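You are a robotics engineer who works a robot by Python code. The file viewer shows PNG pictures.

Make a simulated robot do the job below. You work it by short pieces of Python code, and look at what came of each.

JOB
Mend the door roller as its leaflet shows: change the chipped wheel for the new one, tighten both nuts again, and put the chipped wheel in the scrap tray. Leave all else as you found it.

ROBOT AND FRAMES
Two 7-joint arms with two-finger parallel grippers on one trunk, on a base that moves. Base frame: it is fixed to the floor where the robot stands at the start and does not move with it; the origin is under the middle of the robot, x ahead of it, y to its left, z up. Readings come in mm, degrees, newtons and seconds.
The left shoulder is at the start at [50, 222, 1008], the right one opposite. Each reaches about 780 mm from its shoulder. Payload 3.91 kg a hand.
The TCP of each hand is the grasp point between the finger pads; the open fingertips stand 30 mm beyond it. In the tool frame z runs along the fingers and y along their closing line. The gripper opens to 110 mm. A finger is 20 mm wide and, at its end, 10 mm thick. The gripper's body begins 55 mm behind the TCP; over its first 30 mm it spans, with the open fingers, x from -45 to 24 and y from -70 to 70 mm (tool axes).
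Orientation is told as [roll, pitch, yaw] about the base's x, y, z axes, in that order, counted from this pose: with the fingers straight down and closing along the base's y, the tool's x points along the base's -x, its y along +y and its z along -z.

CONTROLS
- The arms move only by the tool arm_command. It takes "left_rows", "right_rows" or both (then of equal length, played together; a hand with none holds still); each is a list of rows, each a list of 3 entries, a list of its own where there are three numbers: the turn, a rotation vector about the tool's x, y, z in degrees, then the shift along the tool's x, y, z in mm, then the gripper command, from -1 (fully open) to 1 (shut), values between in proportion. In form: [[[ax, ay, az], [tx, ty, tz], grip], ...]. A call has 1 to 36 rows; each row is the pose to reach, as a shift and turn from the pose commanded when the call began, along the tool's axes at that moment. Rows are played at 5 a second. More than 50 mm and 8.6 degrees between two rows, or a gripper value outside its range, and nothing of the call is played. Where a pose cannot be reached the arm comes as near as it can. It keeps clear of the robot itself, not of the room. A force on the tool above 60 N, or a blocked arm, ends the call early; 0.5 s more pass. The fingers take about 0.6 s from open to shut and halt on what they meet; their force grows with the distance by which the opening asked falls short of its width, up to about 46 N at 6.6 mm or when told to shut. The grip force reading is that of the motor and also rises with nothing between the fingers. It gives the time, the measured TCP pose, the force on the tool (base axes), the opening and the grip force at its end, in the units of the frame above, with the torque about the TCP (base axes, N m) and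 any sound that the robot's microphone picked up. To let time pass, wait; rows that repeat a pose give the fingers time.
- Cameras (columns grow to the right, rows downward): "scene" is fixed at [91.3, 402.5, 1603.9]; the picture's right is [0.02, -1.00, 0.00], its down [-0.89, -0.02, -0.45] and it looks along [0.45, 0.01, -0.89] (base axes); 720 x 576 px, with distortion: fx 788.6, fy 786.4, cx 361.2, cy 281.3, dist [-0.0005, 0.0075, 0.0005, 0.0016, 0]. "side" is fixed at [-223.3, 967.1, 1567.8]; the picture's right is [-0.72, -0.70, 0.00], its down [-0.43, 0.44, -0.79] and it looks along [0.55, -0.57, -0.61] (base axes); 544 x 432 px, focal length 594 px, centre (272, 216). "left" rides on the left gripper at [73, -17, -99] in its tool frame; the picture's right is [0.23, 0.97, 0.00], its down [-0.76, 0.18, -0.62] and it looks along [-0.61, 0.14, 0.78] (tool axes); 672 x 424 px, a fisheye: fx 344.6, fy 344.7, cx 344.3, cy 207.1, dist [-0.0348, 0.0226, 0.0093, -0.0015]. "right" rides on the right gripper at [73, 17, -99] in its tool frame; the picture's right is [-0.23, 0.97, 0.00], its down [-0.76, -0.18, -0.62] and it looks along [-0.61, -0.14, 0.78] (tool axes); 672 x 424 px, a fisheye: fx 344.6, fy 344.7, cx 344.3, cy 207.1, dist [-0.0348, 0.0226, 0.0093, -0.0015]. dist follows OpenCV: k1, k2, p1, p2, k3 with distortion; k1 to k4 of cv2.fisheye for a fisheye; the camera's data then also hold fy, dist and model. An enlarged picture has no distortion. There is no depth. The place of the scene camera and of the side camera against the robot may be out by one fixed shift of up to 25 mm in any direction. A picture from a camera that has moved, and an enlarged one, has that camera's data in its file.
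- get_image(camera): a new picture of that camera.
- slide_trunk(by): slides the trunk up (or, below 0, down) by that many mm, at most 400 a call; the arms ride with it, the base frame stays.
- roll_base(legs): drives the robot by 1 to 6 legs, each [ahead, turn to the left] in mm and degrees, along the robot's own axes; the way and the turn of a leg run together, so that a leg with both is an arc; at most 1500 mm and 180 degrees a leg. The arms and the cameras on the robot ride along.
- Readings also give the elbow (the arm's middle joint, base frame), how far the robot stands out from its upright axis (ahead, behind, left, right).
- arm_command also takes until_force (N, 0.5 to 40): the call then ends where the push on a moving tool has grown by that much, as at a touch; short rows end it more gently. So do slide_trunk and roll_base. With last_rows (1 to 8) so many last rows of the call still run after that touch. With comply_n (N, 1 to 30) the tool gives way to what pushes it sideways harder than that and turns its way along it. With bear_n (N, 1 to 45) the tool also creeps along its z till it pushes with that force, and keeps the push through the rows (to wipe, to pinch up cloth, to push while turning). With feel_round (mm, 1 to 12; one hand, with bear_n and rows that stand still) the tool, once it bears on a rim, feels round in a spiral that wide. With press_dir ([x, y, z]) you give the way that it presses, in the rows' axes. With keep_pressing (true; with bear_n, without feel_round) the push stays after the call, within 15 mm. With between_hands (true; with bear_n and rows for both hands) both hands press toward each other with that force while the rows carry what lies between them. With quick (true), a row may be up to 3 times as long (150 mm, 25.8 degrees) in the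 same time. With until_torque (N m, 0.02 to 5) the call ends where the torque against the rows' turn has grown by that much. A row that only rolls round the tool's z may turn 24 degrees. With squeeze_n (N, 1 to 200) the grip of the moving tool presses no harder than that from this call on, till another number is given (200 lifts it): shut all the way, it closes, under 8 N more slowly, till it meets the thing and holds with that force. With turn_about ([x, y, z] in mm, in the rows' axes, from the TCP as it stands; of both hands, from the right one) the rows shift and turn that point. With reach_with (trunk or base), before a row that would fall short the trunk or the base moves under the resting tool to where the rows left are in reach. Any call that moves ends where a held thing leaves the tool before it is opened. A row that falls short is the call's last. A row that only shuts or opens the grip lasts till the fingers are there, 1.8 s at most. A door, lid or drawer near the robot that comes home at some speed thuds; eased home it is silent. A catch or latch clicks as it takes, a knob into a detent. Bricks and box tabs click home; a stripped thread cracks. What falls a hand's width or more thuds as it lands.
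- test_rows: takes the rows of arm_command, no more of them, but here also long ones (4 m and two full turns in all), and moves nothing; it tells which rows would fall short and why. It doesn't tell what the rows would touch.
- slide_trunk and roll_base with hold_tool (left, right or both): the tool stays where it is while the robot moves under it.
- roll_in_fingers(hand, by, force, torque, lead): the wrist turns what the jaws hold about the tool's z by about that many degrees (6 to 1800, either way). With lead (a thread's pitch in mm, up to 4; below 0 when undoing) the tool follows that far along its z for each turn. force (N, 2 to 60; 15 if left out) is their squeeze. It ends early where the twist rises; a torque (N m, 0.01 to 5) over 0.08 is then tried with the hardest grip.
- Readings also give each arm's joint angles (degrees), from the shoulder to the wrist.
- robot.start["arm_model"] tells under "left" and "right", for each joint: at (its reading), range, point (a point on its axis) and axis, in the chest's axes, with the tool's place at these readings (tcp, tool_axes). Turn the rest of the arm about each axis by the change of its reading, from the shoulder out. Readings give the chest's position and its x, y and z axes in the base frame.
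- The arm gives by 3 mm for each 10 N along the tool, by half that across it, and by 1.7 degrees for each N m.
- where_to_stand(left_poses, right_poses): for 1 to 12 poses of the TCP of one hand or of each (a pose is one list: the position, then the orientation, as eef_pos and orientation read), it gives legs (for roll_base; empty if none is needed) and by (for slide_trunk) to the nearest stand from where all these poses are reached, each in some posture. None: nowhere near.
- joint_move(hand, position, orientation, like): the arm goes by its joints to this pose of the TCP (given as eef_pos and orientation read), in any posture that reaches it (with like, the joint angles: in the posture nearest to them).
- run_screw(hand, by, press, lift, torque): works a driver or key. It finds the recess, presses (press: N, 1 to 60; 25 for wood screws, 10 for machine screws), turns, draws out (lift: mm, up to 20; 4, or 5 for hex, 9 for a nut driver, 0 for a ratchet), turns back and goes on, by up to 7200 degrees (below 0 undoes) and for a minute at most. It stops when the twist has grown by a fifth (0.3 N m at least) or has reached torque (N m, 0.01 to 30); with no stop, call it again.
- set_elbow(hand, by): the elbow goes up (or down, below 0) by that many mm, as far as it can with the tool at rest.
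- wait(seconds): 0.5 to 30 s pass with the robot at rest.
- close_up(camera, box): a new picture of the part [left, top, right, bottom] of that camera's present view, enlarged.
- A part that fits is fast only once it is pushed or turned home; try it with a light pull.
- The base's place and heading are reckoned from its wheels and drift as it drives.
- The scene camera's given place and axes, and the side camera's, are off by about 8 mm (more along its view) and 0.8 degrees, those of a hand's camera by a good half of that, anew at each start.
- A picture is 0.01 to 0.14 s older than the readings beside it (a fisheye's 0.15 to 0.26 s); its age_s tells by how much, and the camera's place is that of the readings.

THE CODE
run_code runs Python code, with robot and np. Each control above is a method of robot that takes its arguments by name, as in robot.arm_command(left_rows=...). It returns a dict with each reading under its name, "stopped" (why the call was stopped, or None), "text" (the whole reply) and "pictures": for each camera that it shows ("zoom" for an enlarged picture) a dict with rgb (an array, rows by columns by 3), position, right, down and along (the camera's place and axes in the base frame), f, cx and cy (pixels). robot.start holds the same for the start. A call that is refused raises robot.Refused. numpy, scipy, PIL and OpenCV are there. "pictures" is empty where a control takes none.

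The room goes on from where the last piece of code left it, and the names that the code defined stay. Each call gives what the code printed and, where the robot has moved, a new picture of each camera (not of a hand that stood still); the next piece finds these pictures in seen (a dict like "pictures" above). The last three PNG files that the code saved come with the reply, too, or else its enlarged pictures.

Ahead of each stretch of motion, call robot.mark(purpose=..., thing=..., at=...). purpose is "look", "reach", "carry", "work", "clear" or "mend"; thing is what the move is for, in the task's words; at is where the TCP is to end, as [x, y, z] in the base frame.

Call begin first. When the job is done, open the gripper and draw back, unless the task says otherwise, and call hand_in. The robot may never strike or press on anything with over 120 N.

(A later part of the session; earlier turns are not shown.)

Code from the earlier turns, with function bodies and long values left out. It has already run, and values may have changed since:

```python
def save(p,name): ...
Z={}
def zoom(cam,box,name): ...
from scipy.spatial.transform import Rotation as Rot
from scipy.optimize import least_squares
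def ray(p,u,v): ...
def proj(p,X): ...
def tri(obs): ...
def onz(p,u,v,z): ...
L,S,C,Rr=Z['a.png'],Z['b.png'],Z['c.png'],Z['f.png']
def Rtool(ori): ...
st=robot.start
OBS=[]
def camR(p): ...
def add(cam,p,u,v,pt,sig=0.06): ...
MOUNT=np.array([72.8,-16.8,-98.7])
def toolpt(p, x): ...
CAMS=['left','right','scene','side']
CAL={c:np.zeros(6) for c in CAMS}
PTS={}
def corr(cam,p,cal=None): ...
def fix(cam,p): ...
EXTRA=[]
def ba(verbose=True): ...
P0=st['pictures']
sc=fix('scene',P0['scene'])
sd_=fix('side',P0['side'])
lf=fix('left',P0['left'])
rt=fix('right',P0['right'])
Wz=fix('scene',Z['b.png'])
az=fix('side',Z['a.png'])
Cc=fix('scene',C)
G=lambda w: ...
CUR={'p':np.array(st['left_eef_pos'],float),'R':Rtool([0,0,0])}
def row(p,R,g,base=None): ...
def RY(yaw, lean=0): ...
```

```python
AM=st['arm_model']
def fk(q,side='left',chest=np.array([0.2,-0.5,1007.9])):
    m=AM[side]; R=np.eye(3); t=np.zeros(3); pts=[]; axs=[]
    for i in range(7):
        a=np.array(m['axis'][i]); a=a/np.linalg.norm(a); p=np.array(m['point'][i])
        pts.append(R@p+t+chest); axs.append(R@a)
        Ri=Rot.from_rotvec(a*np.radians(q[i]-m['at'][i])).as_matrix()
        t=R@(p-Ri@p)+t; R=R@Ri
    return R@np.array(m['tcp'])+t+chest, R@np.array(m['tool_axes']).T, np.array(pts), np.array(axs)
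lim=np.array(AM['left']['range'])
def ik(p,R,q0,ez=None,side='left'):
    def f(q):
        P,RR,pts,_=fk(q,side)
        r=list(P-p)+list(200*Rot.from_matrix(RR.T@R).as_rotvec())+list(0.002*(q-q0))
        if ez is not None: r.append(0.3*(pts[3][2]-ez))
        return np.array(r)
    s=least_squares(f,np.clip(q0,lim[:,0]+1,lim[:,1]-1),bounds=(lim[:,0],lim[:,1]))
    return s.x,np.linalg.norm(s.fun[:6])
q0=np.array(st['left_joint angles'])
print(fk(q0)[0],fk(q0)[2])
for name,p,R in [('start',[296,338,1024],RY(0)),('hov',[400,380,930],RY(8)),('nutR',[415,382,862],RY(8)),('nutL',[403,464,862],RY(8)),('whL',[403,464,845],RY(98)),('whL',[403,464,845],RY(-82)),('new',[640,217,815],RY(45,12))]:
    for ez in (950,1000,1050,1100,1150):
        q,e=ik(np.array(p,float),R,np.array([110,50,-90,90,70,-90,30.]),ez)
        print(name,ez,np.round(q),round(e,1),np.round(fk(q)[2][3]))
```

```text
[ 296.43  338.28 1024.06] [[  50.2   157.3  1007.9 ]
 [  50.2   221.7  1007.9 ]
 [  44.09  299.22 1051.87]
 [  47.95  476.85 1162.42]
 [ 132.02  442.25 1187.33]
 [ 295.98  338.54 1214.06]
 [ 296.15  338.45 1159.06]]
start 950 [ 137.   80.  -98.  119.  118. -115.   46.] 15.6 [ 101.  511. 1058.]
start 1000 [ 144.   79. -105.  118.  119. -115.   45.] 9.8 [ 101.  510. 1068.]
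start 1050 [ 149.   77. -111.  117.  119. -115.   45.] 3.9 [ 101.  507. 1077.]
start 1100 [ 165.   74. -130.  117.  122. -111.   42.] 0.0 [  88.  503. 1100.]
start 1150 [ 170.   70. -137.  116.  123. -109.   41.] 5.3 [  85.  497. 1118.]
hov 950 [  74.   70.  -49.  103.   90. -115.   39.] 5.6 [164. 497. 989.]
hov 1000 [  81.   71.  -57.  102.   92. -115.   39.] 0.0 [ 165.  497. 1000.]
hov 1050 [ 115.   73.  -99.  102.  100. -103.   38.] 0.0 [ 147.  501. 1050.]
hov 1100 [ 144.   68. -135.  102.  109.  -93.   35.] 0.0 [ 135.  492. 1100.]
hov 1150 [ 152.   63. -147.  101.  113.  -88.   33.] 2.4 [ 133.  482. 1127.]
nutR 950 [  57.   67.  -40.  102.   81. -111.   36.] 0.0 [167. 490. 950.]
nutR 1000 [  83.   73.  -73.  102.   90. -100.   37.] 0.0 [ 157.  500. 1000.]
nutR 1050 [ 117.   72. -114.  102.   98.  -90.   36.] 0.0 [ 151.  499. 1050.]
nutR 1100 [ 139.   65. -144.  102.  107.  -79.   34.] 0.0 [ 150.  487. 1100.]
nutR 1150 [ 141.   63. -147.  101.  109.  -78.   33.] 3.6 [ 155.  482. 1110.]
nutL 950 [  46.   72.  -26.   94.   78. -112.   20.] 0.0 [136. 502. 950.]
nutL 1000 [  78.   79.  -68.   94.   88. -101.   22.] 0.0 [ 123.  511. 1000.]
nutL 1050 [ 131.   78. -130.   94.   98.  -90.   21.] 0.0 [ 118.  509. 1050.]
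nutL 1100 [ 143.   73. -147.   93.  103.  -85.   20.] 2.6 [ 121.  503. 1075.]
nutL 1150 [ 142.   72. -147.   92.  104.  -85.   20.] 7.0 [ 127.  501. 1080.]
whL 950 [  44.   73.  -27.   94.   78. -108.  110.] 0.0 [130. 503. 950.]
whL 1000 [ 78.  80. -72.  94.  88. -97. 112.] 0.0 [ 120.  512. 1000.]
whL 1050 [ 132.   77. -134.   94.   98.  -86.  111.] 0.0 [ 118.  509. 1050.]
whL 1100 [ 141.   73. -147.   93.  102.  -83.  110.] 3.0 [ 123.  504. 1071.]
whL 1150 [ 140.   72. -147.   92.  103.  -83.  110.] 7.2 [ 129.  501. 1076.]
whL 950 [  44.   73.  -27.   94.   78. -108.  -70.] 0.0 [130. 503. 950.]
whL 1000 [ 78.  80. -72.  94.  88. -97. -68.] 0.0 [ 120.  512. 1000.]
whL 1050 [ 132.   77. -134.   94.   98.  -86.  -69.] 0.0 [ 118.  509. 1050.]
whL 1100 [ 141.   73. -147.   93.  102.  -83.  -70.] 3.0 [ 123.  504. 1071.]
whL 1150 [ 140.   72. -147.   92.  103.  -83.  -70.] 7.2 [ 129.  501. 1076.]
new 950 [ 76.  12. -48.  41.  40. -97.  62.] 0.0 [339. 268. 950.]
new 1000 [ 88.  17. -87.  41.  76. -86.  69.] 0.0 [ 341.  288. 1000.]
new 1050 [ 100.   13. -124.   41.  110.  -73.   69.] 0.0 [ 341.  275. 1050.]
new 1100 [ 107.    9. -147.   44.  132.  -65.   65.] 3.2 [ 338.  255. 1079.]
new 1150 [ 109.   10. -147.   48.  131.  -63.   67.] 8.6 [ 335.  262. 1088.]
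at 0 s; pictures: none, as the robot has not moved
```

```python
LB=[np.array(x,float) for x in ([439,670,786],[492,260,786],[640,277,1047],[583,690,1047])]
def dleaf(X):
    a=LB[1]; e1=LB[0]-a; e2=LB[2]-a
    A=np.array([e1,e2]).T; c=np.clip(np.linalg.lstsq(A,X-a,rcond=None)[0],0,1)
    return np.linalg.norm(a+A@c-X)
for hov,ez in [([400,378,930],1010),([400,378,930],1040),([390,376,945],1030),([390,376,945],1060)]:
    q1,e=ik(np.array(hov,float),RY(8),np.array([90,70,-70,100,90,-100,38.]),ez)
    print(hov,np.round(q1),e)
    for s in np.linspace(0,1,9):
        P,R,pts,_=fk(q0+(q1-q0)*s)
        print('  ',np.round(P),np.round(R[:,2],2),np.round(pts[3]),round(dleaf(P+30*R[:,2])))
```

```text
[400, 378, 930] [  87.   72.  -64.  102.   94. -112.   39.] 1.91686069231813e-05
   [ 296.  338. 1024.] [ 0. -0. -1.] [  48.  477. 1162.] 263
   [ 296.  374. 1015.] [ 0.04 -0.05 -1.  ] [  32.  493. 1131.] 254
   [297. 399. 999.] [ 0.06 -0.1  -0.99] [  26.  505. 1097.] 242
   [304. 415. 979.] [ 0.06 -0.15 -0.99] [  32.  514. 1064.] 225
   [317. 420. 959.] [ 0.06 -0.18 -0.98] [  47.  519. 1036.] 204
   [334. 416. 942.] [ 0.04 -0.18 -0.98] [  70.  519. 1015.] 181
   [355. 406. 930.] [ 0.02 -0.16 -0.99] [  99.  516. 1003.] 159
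   [378. 392. 926.] [ 0.  -0.1 -1. ] [ 131.  509. 1001.] 139
   [400. 378. 930.] [ 0.  0. -1.] [ 162.  498. 1010.] 123
[400, 378, 930] [ 108.   73.  -90.  102.   99. -106.   38.] 4.916174707525732e-05
   [ 296.  338. 1024.] [ 0. -0. -1.] [  48.  477. 1162.] 263
   [ 294.  376. 1014.] [ 0.04 -0.07 -1.  ] [  26.  493. 1130.] 255
   [295. 402. 995.] [ 0.07 -0.14 -0.99] [  18.  506. 1094.] 241
   [303. 414. 972.] [ 0.07 -0.2  -0.98] [  24.  514. 1060.] 222
   [317. 414. 949.] [ 0.06 -0.24 -0.97] [  41.  519. 1033.] 199
   [337. 406. 932.] [ 0.04 -0.25 -0.97] [  66.  519. 1016.] 175
   [359. 394. 923.] [ 0.02 -0.21 -0.98] [  96.  516. 1011.] 153
   [380. 383. 922.] [ 0.   -0.13 -0.99] [ 126.  510. 1019.] 135
   [400. 378. 930.] [-0.  0. -1.] [ 151.  501. 1040.] 123
[390, 376, 945] [ 100.   73.  -77.  103.   98. -111.   40.] 1.5903987574415186e-05
   [ 296.  338. 1024.] [ 0. -0. -1.] [  48.  477. 1162.] 263
   [ 293.  374. 1016.] [ 0.04 -0.06 -1.  ] [  28.  493. 1131.] 257
   [ 293.  399. 1000.] [ 0.06 -0.12 -0.99] [  21.  505. 1096.] 246
   [299. 412. 980.] [ 0.07 -0.17 -0.98] [  25.  514. 1064.] 230
   [311. 415. 960.] [ 0.06 -0.21 -0.98] [  41.  519. 1036.] 210
   [329. 409. 945.] [ 0.04 -0.22 -0.98] [  65.  519. 1018.] 188
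   [349. 398. 937.] [ 0.02 -0.19 -0.98] [  94.  517. 1010.] 168
   [370. 386. 937.] [ 0.   -0.11 -0.99] [ 124.  511. 1014.] 151
   [390. 376. 945.] [ 0.  0. -1.] [ 152.  501. 1030.] 139
[390, 376, 945] [ 123.   73. -104.  103.  103. -104.   39.] 0.00014436281799702972
   [ 296.  338. 1024.] [ 0. -0. -1.] [  48.  477. 1162.] 263
   [ 291.  377. 1014.] [ 0.04 -0.08 -1.  ] [  23.  493. 1128.] 257
   [291. 401. 994.] [ 0.07 -0.17 -0.98] [  13.  506. 1091.] 244
   [299. 410. 970.] [ 0.08 -0.24 -0.97] [  19.  514. 1056.] 225
   [314. 406. 949.] [ 0.06 -0.29 -0.96] [  38.  519. 1030.] 203
   [334. 395. 935.] [ 0.04 -0.29 -0.96] [  65.  520. 1016.] 181
   [355. 382. 929.] [ 0.01 -0.24 -0.97] [  95.  516. 1017.] 161
   [374. 374. 932.] [-0.   -0.15 -0.99] [ 122.  510. 1032.] 147
   [390. 376. 945.] [-0.  0. -1.] [ 141.  501. 1060.] 139
at 0 s; pictures: none, as the robot has not moved
```

```python
def rep(r):
    keys=['time_s','left_eef_pos','left_orientation','left_contact_force','left_moment','left_gripper_width','left_grasp_force','left_joint angles','left_elbow','chest position']
    print('stopped:',r['stopped']); print({k.replace('left_',''):r.get(k) for k in keys})
    for ln in r['text'].split('\n'):
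        if not ln.startswith(('left_','right_','time_s','trunk','robot x','stands','chest')): print('  |',ln)
robot.mark(purpose='reach',thing='right nut',at=[415,382,864])
r=robot.joint_move(hand='left',position=[400,378,935],orientation=[0,0,8],like=[92,72,-70,102,95,-110,39])
rep(r); CUR={'p':np.array([400,378,935.]),'R':RY(8)}
```

```text
stopped: None
{'time_s': 3.5, 'eef_pos': [400.2, 379.1, 934.5], 'orientation': [0.0, -0.2, 8.2], 'contact_force': [0.3, -0.5, -0.3], 'moment': [-0.03, -0.02, 0.02], 'gripper_width': 110.0, 'grasp_force': 0.1, 'joint angles': [84.9, 71.9, -63.5, 102.7, 93.2, -111.4, 39.2], 'elbow': [160.3, 498.0, 1018.9], 'chest position': [-0.2, 0.1, 1020.1]}
at 4 s; pictures: scene, left, side
```

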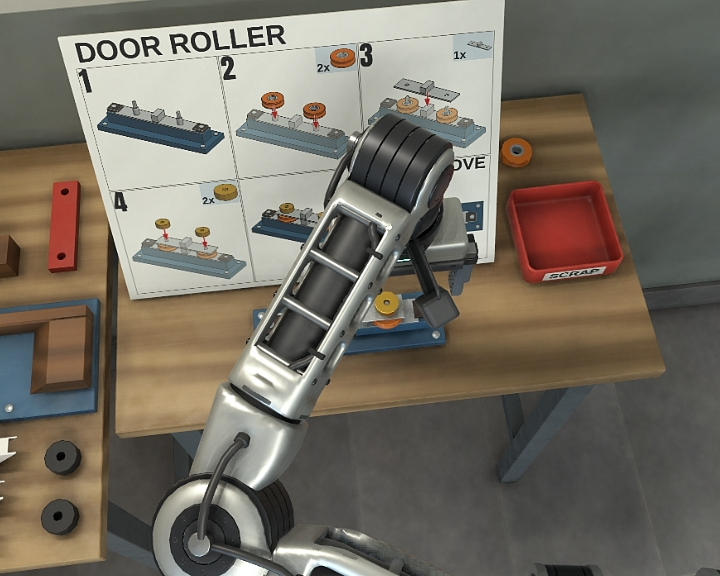

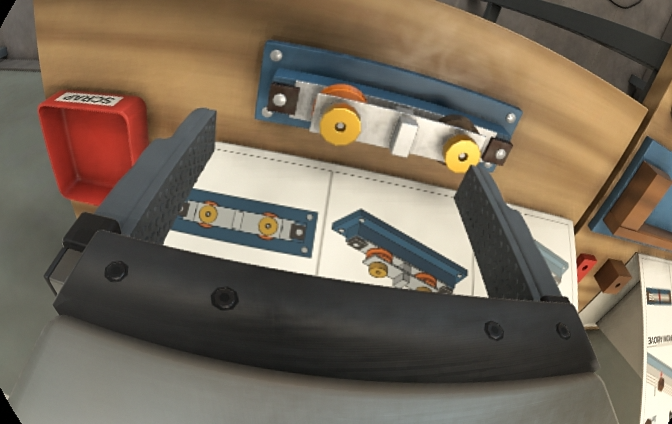

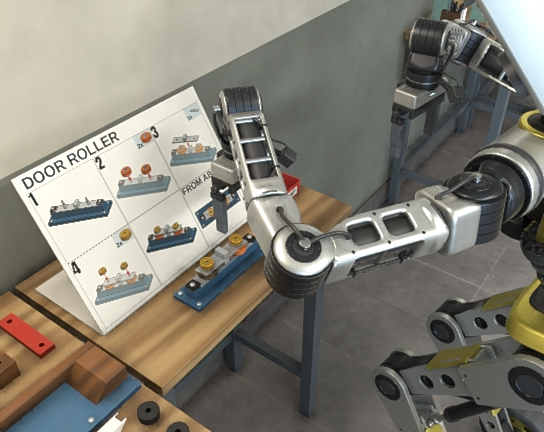

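```python
H1a=zoom('left',[250,35,390,175],'a.png')
H1b=zoom('left',[385,75,525,205],'b.png')
H1c=zoom('scene',[350,275,460,363],'c.png')
for k in PTS: print(k,proj(fix('left',H1a),PTS[k]),proj(fix('left',H1b),PTS[k]),proj(fix('scene',H1c),PTS[k]))
print(H1a['position'],H1b['position'],seen['left']['position'])
```

```text
a.png 4.11 times; it has an f, cx and cy of its own (672, 672, 3)
b.png 3.88 times; it has an f, cx and cy of its own (672, 672, 3)
c.png 6.55 times; it has an f, cx and cy of its own (579, 720, 3)
clL [1176.23  563.88] [524.05 417.14] [-524.79  321.06]
clR [178.66 330.82] [-416.8   197.33] [481.94 211.01]
nutL [988.52 580.83] [347.02 433.13] [-276.65  237.14]
nutR [448.46 461.68] [-162.34  320.75] [236.   178.59]
rivFL [1104.65  610.58] [456.54 461.18] [-580.46  263.92]
rivFR [123.84 387.68] [-468.5   250.97] [513.39 145.82]
rivNL [1241.43  387.32] [585.55 250.62] [-563.01  516.  ]
rivNR [153.27 111.34] [-440.75   -9.66] [553.75 390.  ]
[ 330.6  350.3 1032.8] [ 330.6  350.3 1032.8] [ 330.6  350.3 1032.8]
at 4 s; pictures: a.png, b.png, c.png
```

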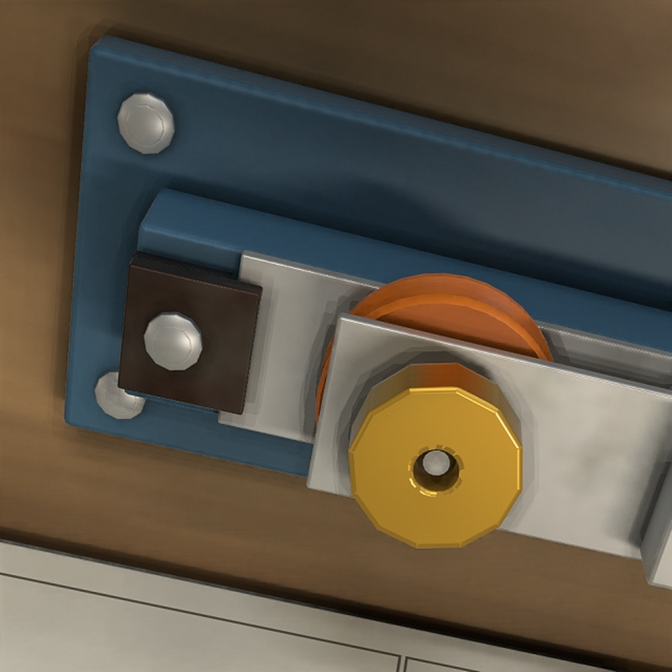

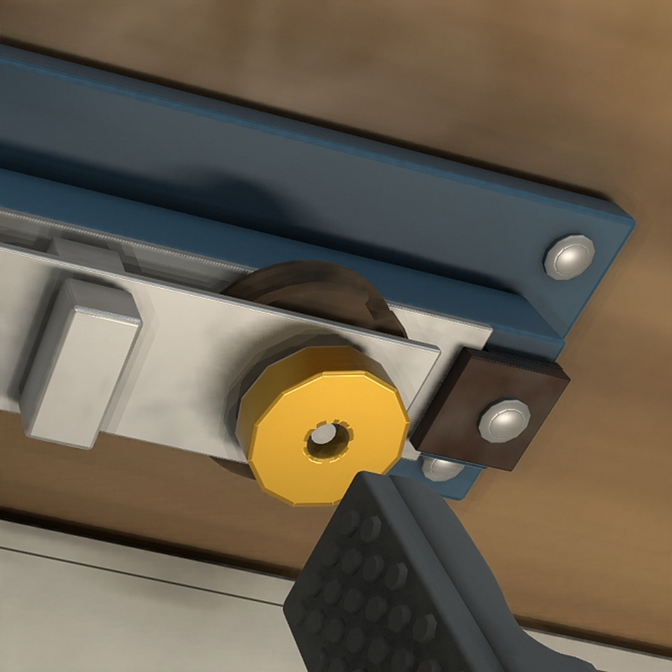

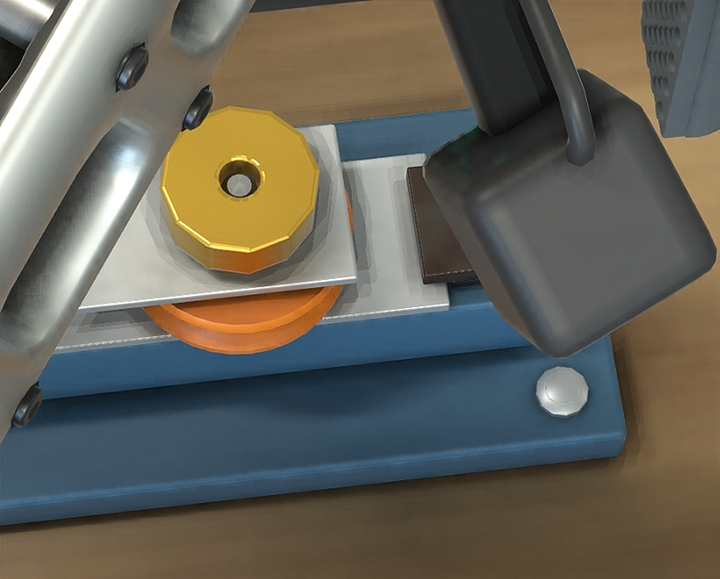

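```python
def ba(verbose=True):
    ids=sorted({o[3] for o in OBS if isinstance(o[3],str)})
    vk=lambda p: tuple(np.round(p['position'],1))
    views=sorted({vk(o[1]) for o in OBS if o[0] in('left','right') and isinstance(o[3],str)})
    for k in ids:
        if k not in PTS:
            A=np.zeros((3,3));b=np.zeros(3)
            for cam,p,d,pt,s in OBS:
                if isinstance(pt,str) and pt==k:
                    o,R=corr(cam,p); dd=R@d; M=np.eye(3)-np.outer(dd,dd);A+=M;b+=M@o
            PTS[k]=np.linalg.solve(A+1e-4*np.eye(3),b+1e-4*np.array([420,400,830]))
    n0=27+3*len(ids)
    def un(x):
        return {c:x[6*i:6*i+6] for i,c in enumerate(CAMS)},x[24:27],{k:x[27+3*i:30+3*i] for i,k in enumerate(ids)},{k:x[n0+6*i:n0+6*i+6] for i,k in enumerate(views)}
    def f(x,det=False):
        cal,sh,P,V=un(x); r=[]; cache={}
        for cam,p,d,pt,s in OBS:
            key=(cam,vk(p),isinstance(pt,str))
            if key not in cache:
                o,R=corr(cam,p,cal)
                if cam in('left','right') and isinstance(pt,str):
                    v=V[vk(p)]; o=o+v[:3]; R=Rot.from_rotvec(np.radians(v[3:])).as_matrix()@R
                cache[key]=(o,R)
            o,R=cache[key]; X=P[pt] if isinstance(pt,str) else pt
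            c=R.T@(X-o); dist=np.linalg.norm(c); c/=dist
            e=np.degrees(c-d)/s; r+=list(e)
            if det and np.linalg.norm(e)>2: print('big',cam,pt,round(float(np.linalg.norm(c-d)*dist),2))
        for c in('left','right'): r+=list(cal[c][:3]/3)+list(cal[c][3:]/0.4)
        for c in('scene','side'): r+=list((cal[c][:3]-sh)/6)+list(cal[c][3:]/0.6)
        r+=list(sh/12)
        for v in V.values(): r+=list(v[:3]/0.5)+list(v[3:]/0.12)
        for g in EXTRA: r+=list(g(P))
        return np.array(r)
    x0=np.concatenate([CAL[c] for c in CAMS]+[np.zeros(3)]+[PTS[k] for k in ids]+[np.zeros(6)]*len(views))
    s=least_squares(f,x0,method='lm'); cal,sh,P,V=un(s.x); CAL.update(cal); PTS.update(P)
    cov=np.linalg.pinv(s.jac.T@s.jac); sd=np.sqrt(np.diag(cov))
    if verbose:
        print('cost',s.cost,'shift',sh); f(s.x,True)
        for i,c in enumerate(CAMS): print(c,CAL[c],sd[6*i:6*i+6])
        for i,k in enumerate(ids): print(k,PTS[k],sd[27+3*i:30+3*i])
        for k,v in V.items(): print([float(a) for a in k],v)
    return V
for k,u,v in [('nutR',436,468),('clR',173,341),('rivNR',146,124),('rivFR',119,394),('plNR',341,317),('plFR',307,487)]: add('left',H1a,u,v,k,0.06)
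for k,u,v in [('nutL',328,441),('clL',504,421),('rivNL',569,257),('plNL',440,350),('blNR',76,309),('blNL',141,322),('blFR',26,436),('blFL',94,449)]: add('left',H1b,u,v,k,0.06)
for k,u,v in [('nutR',241,177),('rivNR',562,391),('plNR',357,278),('plFR',335,125)]: add('scene',H1c,u,v,k,0.04)
for k,u,v in [('plNL',287,359),('blFL',573,167),('blFR',638,162),('blNL',588,290)]: add('scene',C,u,v,k,0.04)
for k,u,v in [('plNR',155,339),('plFR',148,407),('plNL',513,367),('blNR',319,377),('blNL',355,379),('blFR',307,434),('blFL',342,437)]: add('left',L,u,v,k,0.08)
for k,u,v in [('plNL',215,260),('plNR',389,111)]: add('side',S,u,v,k,0.05)
EXTRA.append(lambda P:[(P[k][2]-P['plNR'][2])/0.2 for k in('plFR','plNL')]+[(P[k][2]-P['blNR'][2])/0.2 for k in('blNL','blFR','blFL')])
V=ba()
```

```text
cost 12.785624667598237 shift [-14.62  -1.55  -4.08]
left [ 0.45 -0.27  4.37 -0.09 -0.16 -0.24] [0.76 0.73 0.72 0.27 0.24 0.2 ]
right [-1.95  1.25  4.2  -0.12 -0.63  0.13] [2.63 2.29 2.49 0.32 0.29 0.31]
scene [-17.58  -1.56  -6.27  -0.66  -0.15  -0.07] [6.15 5.94 5.08 0.42 0.4  0.28]
side [-15.32  -1.93  -2.91   0.24   0.16   0.06] [7.56 6.62 7.64 0.34 0.35 0.4 ]
blFL [423.61 431.9  836.14] [1.32 1.08 1.98]
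blFR [425.41 420.29 836.13] [1.33 1.01 1.98]
blNL [400.67 428.01 836.1 ] [1.16 1.03 1.97]
blNR [402.52 417.37 836.12] [1.16 0.97 1.97]
clL [401.28 507.52 814.18] [1.28 1.55 1.92]
clR [424.51 340.84 814.19] [1.31 0.81 1.92]
nutL [406.97 465.7  838.53] [1.22 1.25 1.9 ]
nutR [418.47 382.4  838.56] [1.25 0.78 1.9 ]
plFR [434.85 366.89 825.02] [1.36 0.8  1.88]
plNL [390.77 481.19 825.  ] [1.16 1.31 1.87]
plNR [407.49 363.22 825.01] [1.18 0.75 1.87]
rivFL [423.02 521.59 787.2 ] [1.83 1.81 1.99]
rivFR [448.99 332.9  787.18] [1.53 0.94 1.98]
rivNL [376.9  515.51 787.2 ] [1.26 1.55 1.97]
rivNR [403.52 326.77 787.18] [1.25 0.87 1.97]
[205.1, 45.2, 1085.7] [ 0.08 -0.08 -0.07 -0.04 -0.   -0.04]
[222.7, 322.3, 1122.1] [ 0.1  -0.09 -0.04 -0.03 -0.02 -0.05]
[330.6, 350.3, 1032.8] [-0.16  0.17  0.11  0.04  0.02  0.04]
at 4 s; pictures: none, as the robot has not moved
```

```python
def flats(p,uvs,z):
    X=np.array([onz(p,u,v,z)[:2] for u,v in uvs])
    def f(x): return np.linalg.norm(X-x[:2],axis=1)-x[2]
    s=least_squares(f,np.r_[X.mean(0),13]).x
    a=np.degrees(np.arctan2(*(X-s[:2]).T[::-1]))
    m=np.degrees(np.angle(np.exp(1j*np.radians(a*12)).mean()))/12
    return s,m%30,np.round(a%30)
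print(flats(fix('left',H1a),[(522,453),(503,408),(463,387),(414,387),(368,411),(348,453),(351,497),(378,532),(419,549),(464,547),(502,528),(522,494)],838.55))
print(flats(fix('left',H1b),[(409,423),(399,388),(367,371),(324,371),(280,391),(251,426),(243,463),(258,492),(292,506)],838.55))
def path(ws,vmax=170,wmax=38,base=None,blend=True,n=None):
    """ws: list of (p,R,width). Smooth rows through the waypoints."""
    b=base or CUR
    Ps=[b['p']]+[np.array(w[0],float) for w in ws]; Rs=[b['R']]+[w[1] for w in ws]; Ws=[b.get('w',110)]+[w[2] for w in ws]
    seg=[max(np.linalg.norm(Ps[i+1]-Ps[i])/vmax,np.degrees(Rot.from_matrix(Rs[i].T@Rs[i+1]).magnitude())/wmax,1e-3) for i in range(len(ws))]
    T=np.r_[0,np.cumsum(seg)]
    N=n or max(2,int(np.ceil(T[-1]/0.2))+2)
    v=np.ones(N); 
    if N>=5: v[0]=0.4; v[1]=0.85; v[-1]=0.25; v[-2]=0.6; v[-3]=min(v[-3],0.9)
    ts=np.cumsum(v)/v.sum()*T[-1]
    out=[]
    for t in ts:
        i=min(np.searchsorted(T,t-1e-9)-1,len(seg)-1); i=max(i,0); a=min((t-T[i])/seg[i],1)
        R=Rs[i]@Rot.from_rotvec(a*Rot.from_matrix(Rs[i].T@Rs[i+1]).as_rotvec()).as_matrix()
        out.append((Ps[i]+a*(Ps[i+1]-Ps[i]),R,Ws[i]+a*(Ws[i+1]-Ws[i])))
    return out
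def play(poses,show=True,**kw):
    rows=[row(p,R,float(np.clip(G(w),-1,1))) for p,R,w in poses]
    r=robot.arm_command(left_rows=rows,**kw)
    if r['stopped'] is None and not any(k in kw for k in('bear_n','comply_n')):
        CUR.update(p=np.array(poses[-1][0],float),R=poses[-1][1],w=poses[-1][2])
    else:
        CUR.update(p=np.array(r['left_eef_pos'],float),R=Rtool(r['left_orientation']),w=poses[-1][2])
    if show: rep(r)
    return r
CUR['w']=110
```

```text
(array([418.95, 382.12,  13.13]), np.float64(7.498202960874131), array([ 4.,  7.,  5.,  5.,  8.,  9., 10., 10., 10., 10.,  8.,  5.]))
(array([407.42, 464.93,  13.14]), np.float64(7.5006940021462905), array([7., 7., 6., 6., 7., 9., 9., 8., 8.]))
at 4 s; pictures: none, as the robot has not moved
```

```python
robot.mark(purpose='reach',thing='right nut',at=[418.7,382.2,859])
r=play(path([([417,382,892],RY(-5),42),([418.7,382.2,878],RY(-7.5),38),([418.7,382.2,859],RY(-7.5),38)],vmax=60))
H2=zoom('left',[270,110,410,250],'a.png')
H2b=zoom('left',[400,110,580,270],'b.png')
for k in PTS: print(k,proj(fix('left',H2),PTS[k]),proj(fix('left',H2b),PTS[k]))
```

```text
stopped: None
{'time_s': 5.6, 'eef_pos': [418.9, 383.5, 858.5], 'orientation': [-0.1, 0.1, -7.5], 'contact_force': [-0.5, 0.6, 0.4], 'moment': [0.02, -0.03, 0.0], 'gripper_width': 38.1, 'grasp_force': 0.0, 'joint angles': [75.7, 71.6, -66.9, 100.9, 87.5, -100.2, 20.7], 'elbow': [162.1, 499.1, 997.8], 'chest position': [-0.1, 0.2, 1019.9]}
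  | left joints allow a turn about the tool's z of: [190.0, -150.0]
a.png 4.59 times; it has an f, cx and cy of its own (672, 672, 3)
b.png 2.81 times; it has an f, cx and cy of its own (672, 672, 3)
clL [1690.04  109.37] [658.15 178.54]
clR [-67.93 167.08] [-418.77  213.89]
nutL [1364.69  254.27] [458.84 267.31]
nutR [359.22 283.94] [-157.1   285.48]
rivFL [1537.7   188.89] [564.83 227.25]
rivFR [-72.33 237.08] [-421.47  256.77]
rivNL [1741.16 -230.47] [689.47 -29.65]
rivNR [-163.33 -153.59] [-477.21   17.45]
blFL [900.53 366.57] [174.5 336.1]
blFR [768.88 371.88] [ 93.86 339.35]
blNL [942.08 130.17] [199.96 191.28]
blNR [807.1  138.81] [117.27 196.57]
plFR [184.92 339.12] [-263.88  319.28]
plNL [1556.2    22.55] [576.16 125.35]
plNR [152.63  73.84] [-283.66  156.77]
at 6 s; pictures: scene, left, side, a.png, b.png
```

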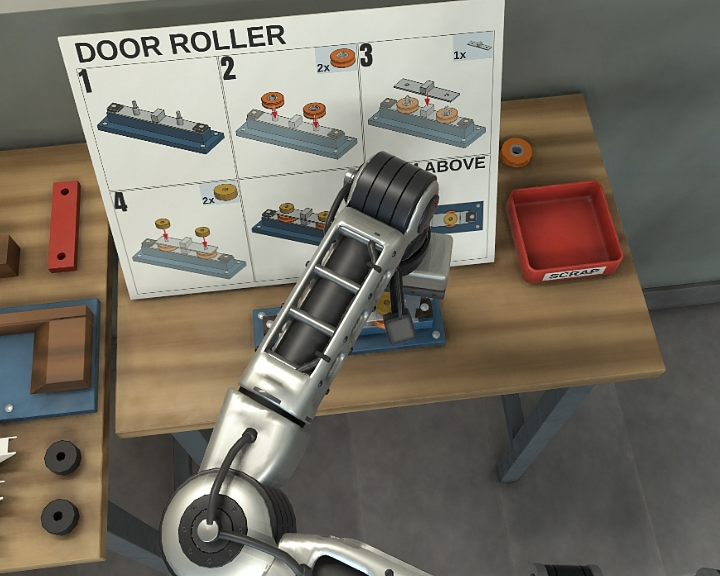

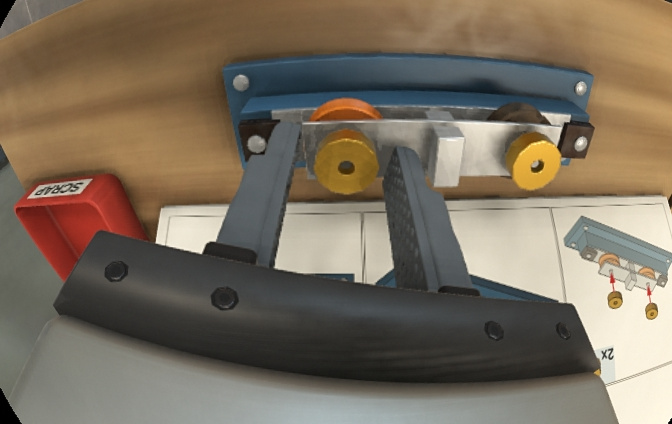

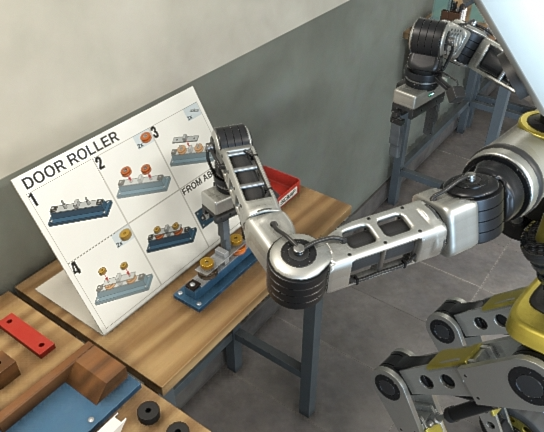

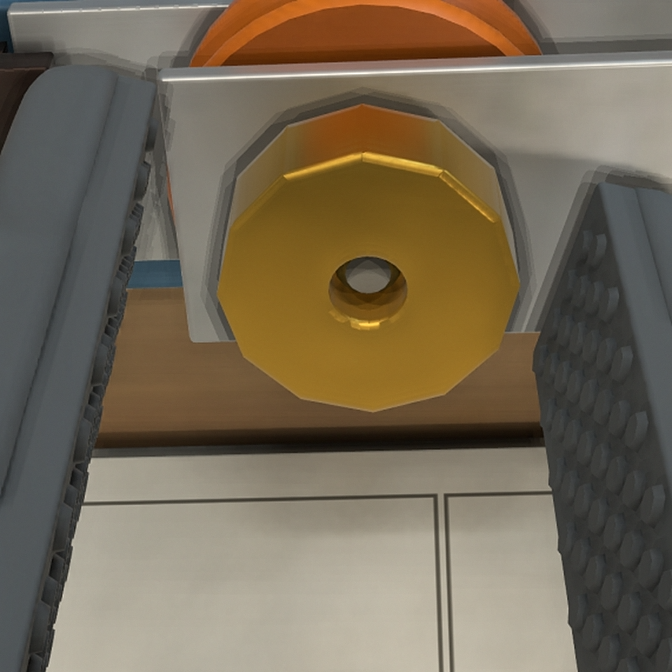

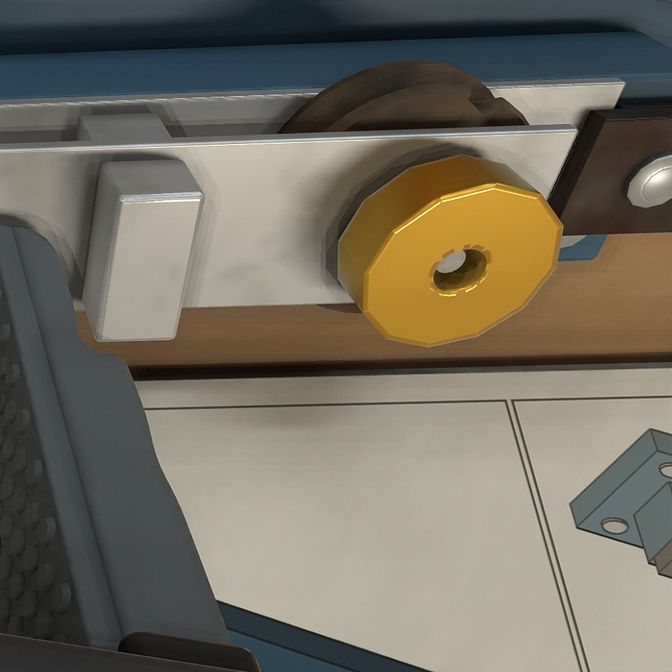

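```python
for k,u,v in [('nutR',368,289),('plNR',162,76),('plFR',191,341)]: add('left',H2,u,v,k,0.06)
for k,u,v in [('nutL',461,270),('plNL',578,129),('blNR',119,199),('blNL',202,196),('blFR',96,340),('blFL',176,339)]: add('left',H2b,u,v,k,0.07)
for u,v,x in [(600,180,[10,19.3,30]),(533,365,[-10,19.3,30]),(158,78,[10,-19.3,30])]: add('left',H2,u,v,toolpt(H2,x),0.2)
V=ba()
def Rm_of(p):
    Rm=np.array([[0.2272,0.9738,0],[-0.7618,0.1777,-0.6229],[-0.6066,0.1415,0.7823]]).T
    Rt=camR(p)@Rm.T
    return p['position']-Rt@MOUNT,Rt
print(Rm_of(H2)[0], Rot.from_matrix(Rm_of(H2)[1]@np.diag([-1,1,-1])).as_euler('xyz',degrees=True))
print(Rm_of(H1a)[0], Rot.from_matrix(Rm_of(H1a)[1]@np.diag([-1,1,-1])).as_euler('xyz',degrees=True))
print(Rm_of(L)[0], Rot.from_matrix(Rm_of(L)[1]@np.diag([-1,1,-1])).as_euler('xyz',degrees=True))
print(fk(r['left_joint angles'],chest=np.array(r['chest position']))[0])
```

```text
cost 17.147175444207402 shift [-15.29  -0.42  -3.07]
left [ 0.19 -0.63  4.78 -0.18 -0.1  -0.3 ] [0.58 0.57 0.66 0.21 0.2  0.19]
right [-2.21  1.28  4.4  -0.13 -0.68  0.13] [2.58 2.27 2.47 0.32 0.29 0.31]
scene [-18.18  -0.64  -4.97  -0.64  -0.12  -0.09] [6.03 5.82 4.57 0.42 0.39 0.27]
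side [-16.22  -0.3   -1.94   0.23   0.15   0.04] [7.41 6.23 7.42 0.34 0.35 0.4 ]
blFL [424.6  432.46 834.83] [0.92 0.73 1.36]
blFR [426.23 420.77 834.79] [0.93 0.67 1.36]
blNL [401.59 428.56 834.79] [0.79 0.7  1.36]
blNR [403.29 417.76 834.8 ] [0.79 0.64 1.35]
clL [401.94 508.31 813.08] [0.94 1.11 1.41]
clR [425.35 341.07 813.09] [0.93 0.57 1.4 ]
nutL [407.63 466.37 837.44] [0.83 0.86 1.26]
nutR [419.35 382.86 837.47] [0.84 0.49 1.26]
plFR [435.74 367.16 823.8 ] [0.9  0.52 1.23]
plNL [391.42 481.95 823.79] [0.78 0.87 1.21]
plNR [408.18 363.57 823.79] [0.76 0.5  1.22]
rivFL [423.77 522.4  785.99] [1.58 1.46 1.45]
rivFR [449.97 333.15 785.96] [1.09 0.66 1.43]
rivNL [377.5  516.31 785.99] [0.92 1.09 1.42]
rivNR [404.33 326.97 785.97] [0.88 0.62 1.42]
[205.1, 45.2, 1085.7] [ 0.09 -0.08 -0.07 -0.04 -0.   -0.05]
[222.7, 322.3, 1122.1] [ 0.05 -0.09 -0.03 -0.03 -0.   -0.05]
[330.6, 350.3, 1032.8] [0.01 0.31 0.03 0.07 0.   0.02]
[345.0, 375.1, 957.1] [-0.12 -0.14  0.08 -0.04 -0.01  0.03]
[419.15 382.11 858.23] [-0.08  0.12 -7.53]
[400.57 377.5  934.37] [ 0.08 -0.2   8.2 ]
[ 295.55  339.05 1023.44] [-0.02 -0.03 -0.01]
[418.94 382.3  859.76]
at 6 s; pictures: none, as the robot has not moved
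```

```python
r=play([([419.2,382.7,857.3],RY(-7.5),35),([419.3,382.8,856.5],RY(-7.5),33)],show=False)
robot.mark(purpose='work',thing='right nut',at=[419.3,382.8,858.5])
r=robot.roll_in_fingers(hand='left',by=-720,force=20,torque=2.0,lead=-1.0)
rep(r)
H3=zoom('left',[270,110,410,250],'a.png')
```

```text
stopped: None
{'time_s': 63.1, 'eef_pos': [417.9, 384.1, 859.2], 'orientation': [-0.2, -0.3, -7.6], 'contact_force': [-0.5, -0.2, 0.4], 'moment': [0.0, 0.01, 0.0], 'gripper_width': 38.6, 'grasp_force': 0.1, 'joint angles': [54.5, 66.4, -39.8, 101.1, 79.5, -108.6, 19.3], 'elbow': [166.9, 490.5, 960.2], 'chest position': [0.5, -0.5, 1023.6]}
  | fingers rolled: -720.0
  | strokes: 6
a.png 4.59 times; it has an f, cx and cy of its own (672, 672, 3)
at 63 s; pictures: scene, side, a.png
```

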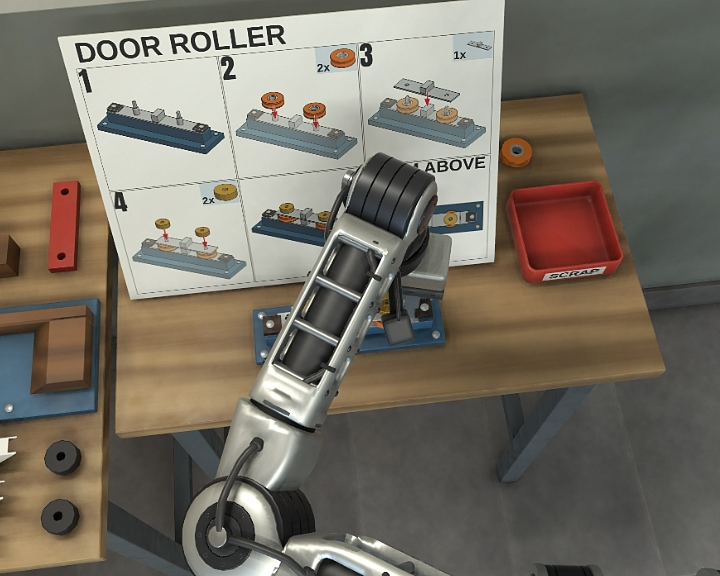

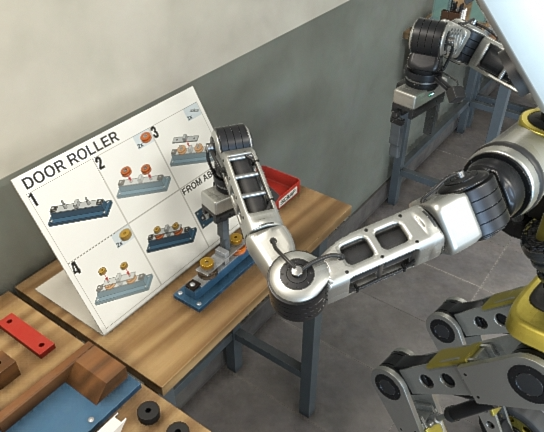

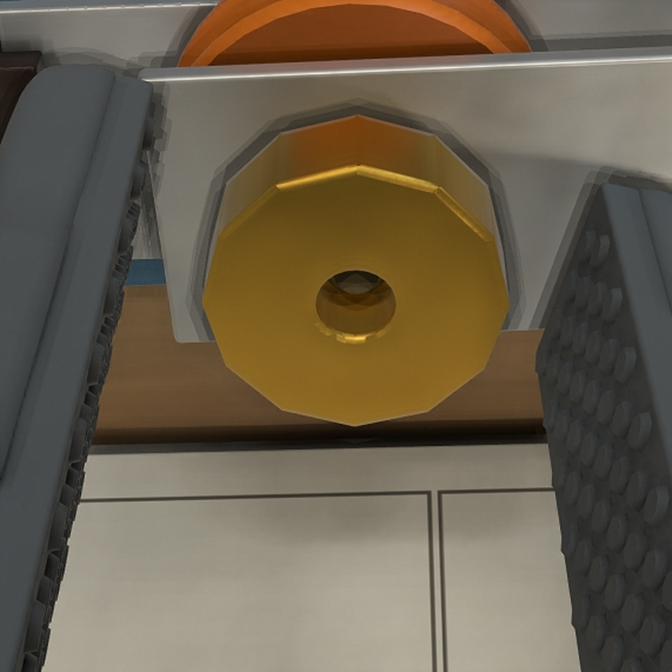

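```python
def relocate(p,obs,sig_t=1.0,sig_r=0.15):
    q=fix('left',p); R0=camR(q)
    ds=[R0.T@ray(q,u,v)[1] for k,u,v in obs]
    def f(x):
        R=Rot.from_rotvec(np.radians(x[3:])).as_matrix()@R0; r=[]
        for (k,u,v),d in zip(obs,ds):
            c=R.T@((PTS[k] if isinstance(k,str) else np.array(k))-q['position']-x[:3]); r+=list(np.degrees(c/np.linalg.norm(c)-d)/0.06)
        return np.r_[r,x[:3]/sig_t,x[3:]/sig_r]
    s=least_squares(f,np.zeros(6)); x=s.x
    q['position']=q['position']+x[:3]; q['right'],q['down'],q['along']=(Rot.from_rotvec(np.radians(x[3:])).as_matrix()@R0).T
    print('reloc',x,'cost',round(s.cost,1)); return q
def on_axis(q,u,v,xy):
    o,d=ray(q,u,v); t=((np.array(xy[:2])-o[:2])@d[:2])/(d[:2]@d[:2]); return o+t*d
q=relocate(H3,[('plNR',143,76),('plFR',174,341)])
print(on_axis(q,356,303,PTS['nutR']),Rm_of(H3)[0])
q=relocate(H2,[('plNR',162,76),('plFR',191,341)])
print(on_axis(q,368,289,PTS['nutR']),on_axis(q,368,274,PTS['nutR']))
q=relocate(H1a,[('plNR',341,317),('plFR',307,487)])
print(on_axis(q,436,468,PTS['nutR']),on_axis(q,436,462,PTS['nutR']))
```

```text
reloc [-1.18  1.28 -1.27  0.07  0.12  0.06] cost 3.2
[419.29 383.54 839.77] [420.07 382.08 859.83]
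reloc [ 0.02 -0.21 -0.01 -0.01  0.    0.01] cost 0.1
[419.35 382.88 837.65] [419.35 382.88 835.22]
reloc [-0.08  0.5   0.04  0.04  0.    0.01] cost 0.2
[419.37 382.81 836.79] [419.37 382.79 834.8 ]
at 63 s; pictures: none, as the robot has not moved
```

```python
robot.mark(purpose='work',thing='right nut',at=[419.3,382.8,863.5])
r=robot.roll_in_fingers(hand='left',by=-1800,force=20,torque=2.0,lead=-1.0)
rep(r)
H4=zoom('left',[270,110,410,250],'a.png')
```

```text
stopped: it has come off its thread and is still held
{'time_s': 120.6, 'eef_pos': [420.1, 383.2, 869.1], 'orientation': [-0.2, -0.4, 121.9], 'contact_force': [-0.5, -0.6, 0.3], 'moment': [0.01, 0.0, 0.02], 'gripper_width': 24.7, 'grasp_force': 17.2, 'joint angles': [52.4, 63.9, -34.4, 100.9, 77.2, -113.0, 148.5], 'elbow': [171.4, 486.9, 949.1], 'chest position': [0.5, -0.5, 1023.8]}
  | fingers rolled: -850.0
  | strokes: 6
  | stopped: it has come off its thread and is still held
a.png 4.59 times; it has an f, cx and cy of its own (672, 672, 3)
at 121 s; pictures: scene, left, side, a.png
```

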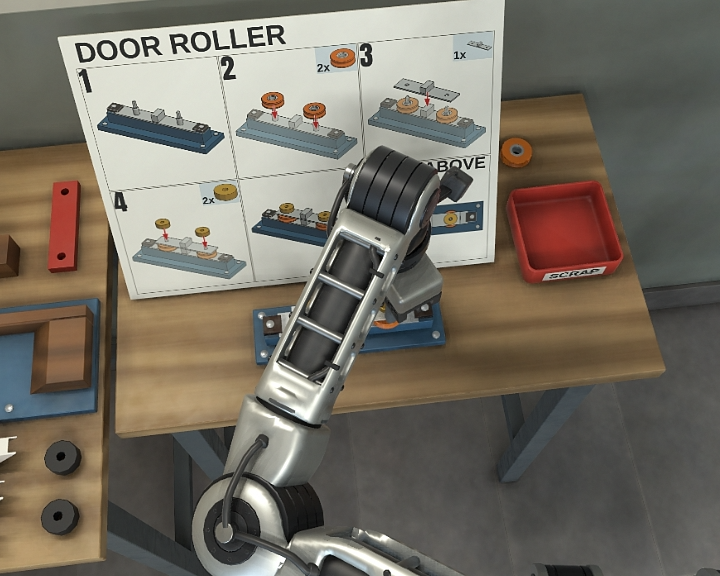

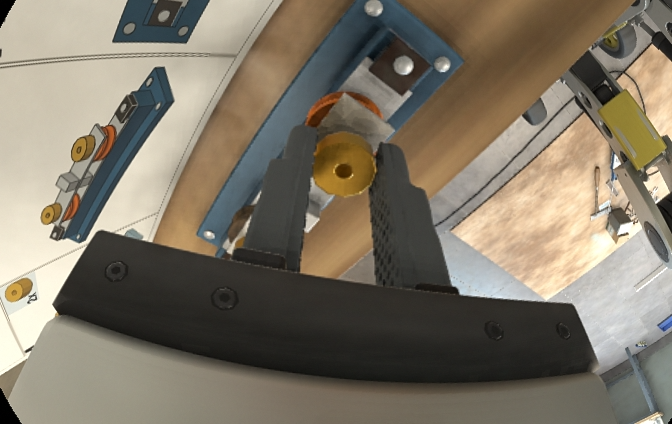

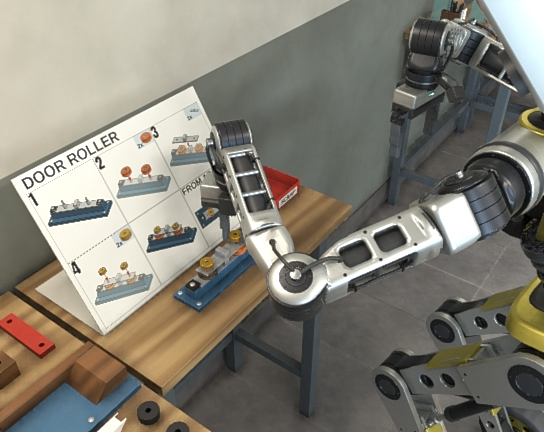

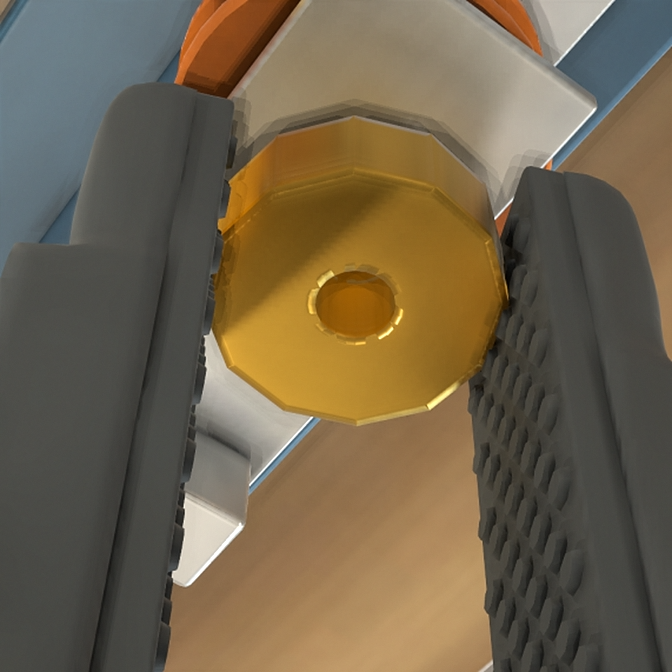

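```python
RM=np.array([[0.2272,0.9738,0],[-0.7618,0.1777,-0.6229],[-0.6066,0.1415,0.7823]]).T
def intool(p):
    """the same picture with its (corrected) pose in the tool frame"""
    q=dict(p); q['position']=MOUNT.copy(); q['right'],q['down'],q['along']=RM.T
    return fix('left',q)
def fitcirc(q,uvs,r,z0):
    def f(x):
        X=np.array([onz(q,u,v,x[2])[:2] for u,v in uvs]); return np.linalg.norm(X-x[:2],axis=1)-r
    X=np.array([onz(q,u,v,z0)[:2] for u,v in uvs])
    s=least_squares(f,np.r_[X.mean(0),z0]); return s.x,np.abs(s.fun).max()
top2=[(363,153),(441,168),(500,222),(520,289),(501,352),(445,397),(373,411),(299,399),(240,355),(218,293),(231,227),(285,175)]
q=fix('left',H2); print('H2 top',flats(q,top2,837.55)); rn=flats(q,top2,837.55)[0][2]
v=onz(q,363,153,837.55); print('bottom',on_axis(q,363,104,v))
top4=[(356,168),(436,184),(493,239),(509,306),(487,368),(430,411),(358,425),(286,412),(231,372)]
qt=intool(H4); c,e=fitcirc(qt,top4,rn,18); print('nut top in tool',c,e)
v=onz(qt,356,168,c[2]); print('bottom in tool',on_axis(qt,356,117,v))
c2,e=fitcirc(intool(H2),top2,rn,18); print('H2 nut top in tool',c2,e)
sc=fix('scene',P0['scene']); lf=fix('left',P0['left']); sd_=fix('side',P0['side']); rt=fix('right',P0['right'])
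Sq=fix('side',S); Cq=fix('scene',C)
print('base corner bottom NL',tri([(Sq,184,421),(Cq,70,574)]),'top',tri([(Sq,184,406),(Cq,67,554),(fix('left',H1b),634,220)]))
print('table corners',[onz(sc,u,v,776) for u,v in [(117,433),(390,402),(664,371),(582,93)]])
```

```text
H2 top (array([419.62, 383.18,  13.03]), np.float64(7.509062136815378), array([8., 9., 8., 7., 8., 8., 8., 7., 6., 7., 7., 8.]))
bottom [406.67 381.34 828.64]
nut top in tool [-0.97  0.24 19.16] 0.17182937504403206
bottom in tool [11.59 -2.82 28.2 ]
H2 nut top in tool [-0.31  1.14 20.59] 0.24833289862358754
base corner bottom NL (array([367.1 , 524.22, 777.06]), [0.1, 0.1]) top (array([367.77, 523.3 , 784.68]), [0.4, 0.8, 0.5])
table corners [array([288.48, 666.97, 776.  ]), array([328.76, 377.17, 776.  ]), array([370.54,  76.97, 776.  ]), array([754.84, 127.74, 776.  ])]
at 121 s; pictures: none, as the robot has not moved
```

```python
CUR.update(p=np.array([419.3,382.8,869.0]),R=RY(122),w=0)
robot.mark(purpose='carry',thing='right nut',at=[358,375,810])
r=play(path([([419.3,382.8,882],RY(116),0),([400,380,886],RY(95),0),([366,376,874],RY(62),0),([358,375,850],RY(40),0),([358,375,819],RY(22),0)],vmax=120),squeeze_n=20)
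if r['stopped'] is None:
    r=play([([358,375,819-1.5*i],RY(22),0) for i in range(1,10)],until_force=2.5)
H5=zoom('left',[270,110,410,250],'a.png')
zoom('side',[200,230,280,294],'b.png')
```

```text
stopped: None
{'time_s': 124.2, 'eef_pos': [357.9, 376.0, 816.3], 'orientation': [0.5, 0.2, 22.2], 'contact_force': [0.0, -0.5, -1.0], 'moment': [-0.01, 0.01, -0.02], 'gripper_width': 24.7, 'grasp_force': 17.1, 'joint angles': [48.3, 80.6, -48.3, 115.8, 84.4, -93.5, 54.9], 'elbow': [106.3, 513.0, 994.5], 'chest position': [0.1, -0.5, 1025.5]}
  | left joints allow a turn about the tool's z of: [220.0, -110.0]
stopped: stopped in row 7 (left hand): the force on the tool changed by as much as was asked; the commanded pose now lies on the row's line, as far along as the tool got
{'time_s': 126.1, 'eef_pos': [357.5, 377.0, 810.4], 'orientation': [0.3, 0.1, 22.3], 'contact_force': [0.0, -0.2, -0.8], 'moment': [0.04, -0.01, 0.04], 'gripper_width': 24.7, 'grasp_force': 17.7, 'joint angles': [47.4, 80.6, -48.8, 115.8, 83.7, -92.3, 55.0], 'elbow': [108.8, 514.5, 991.3], 'chest position': [0.1, -0.5, 1025.5]}
  | left joints allow a turn about the tool's z of: [220.0, -110.0]
  | stopped in row 7 (left hand): the force on the tool changed by as much as was asked; the commanded pose now lies on the row's line, as far along as the tool got
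a.png 4.59 times; it has an f, cx and cy of its own (672, 672, 3)
b.png 6.75 times; it has an f, cx and cy of its own (432, 544, 3)
at 126 s; pictures: scene, left, side, a.png, b.png
```

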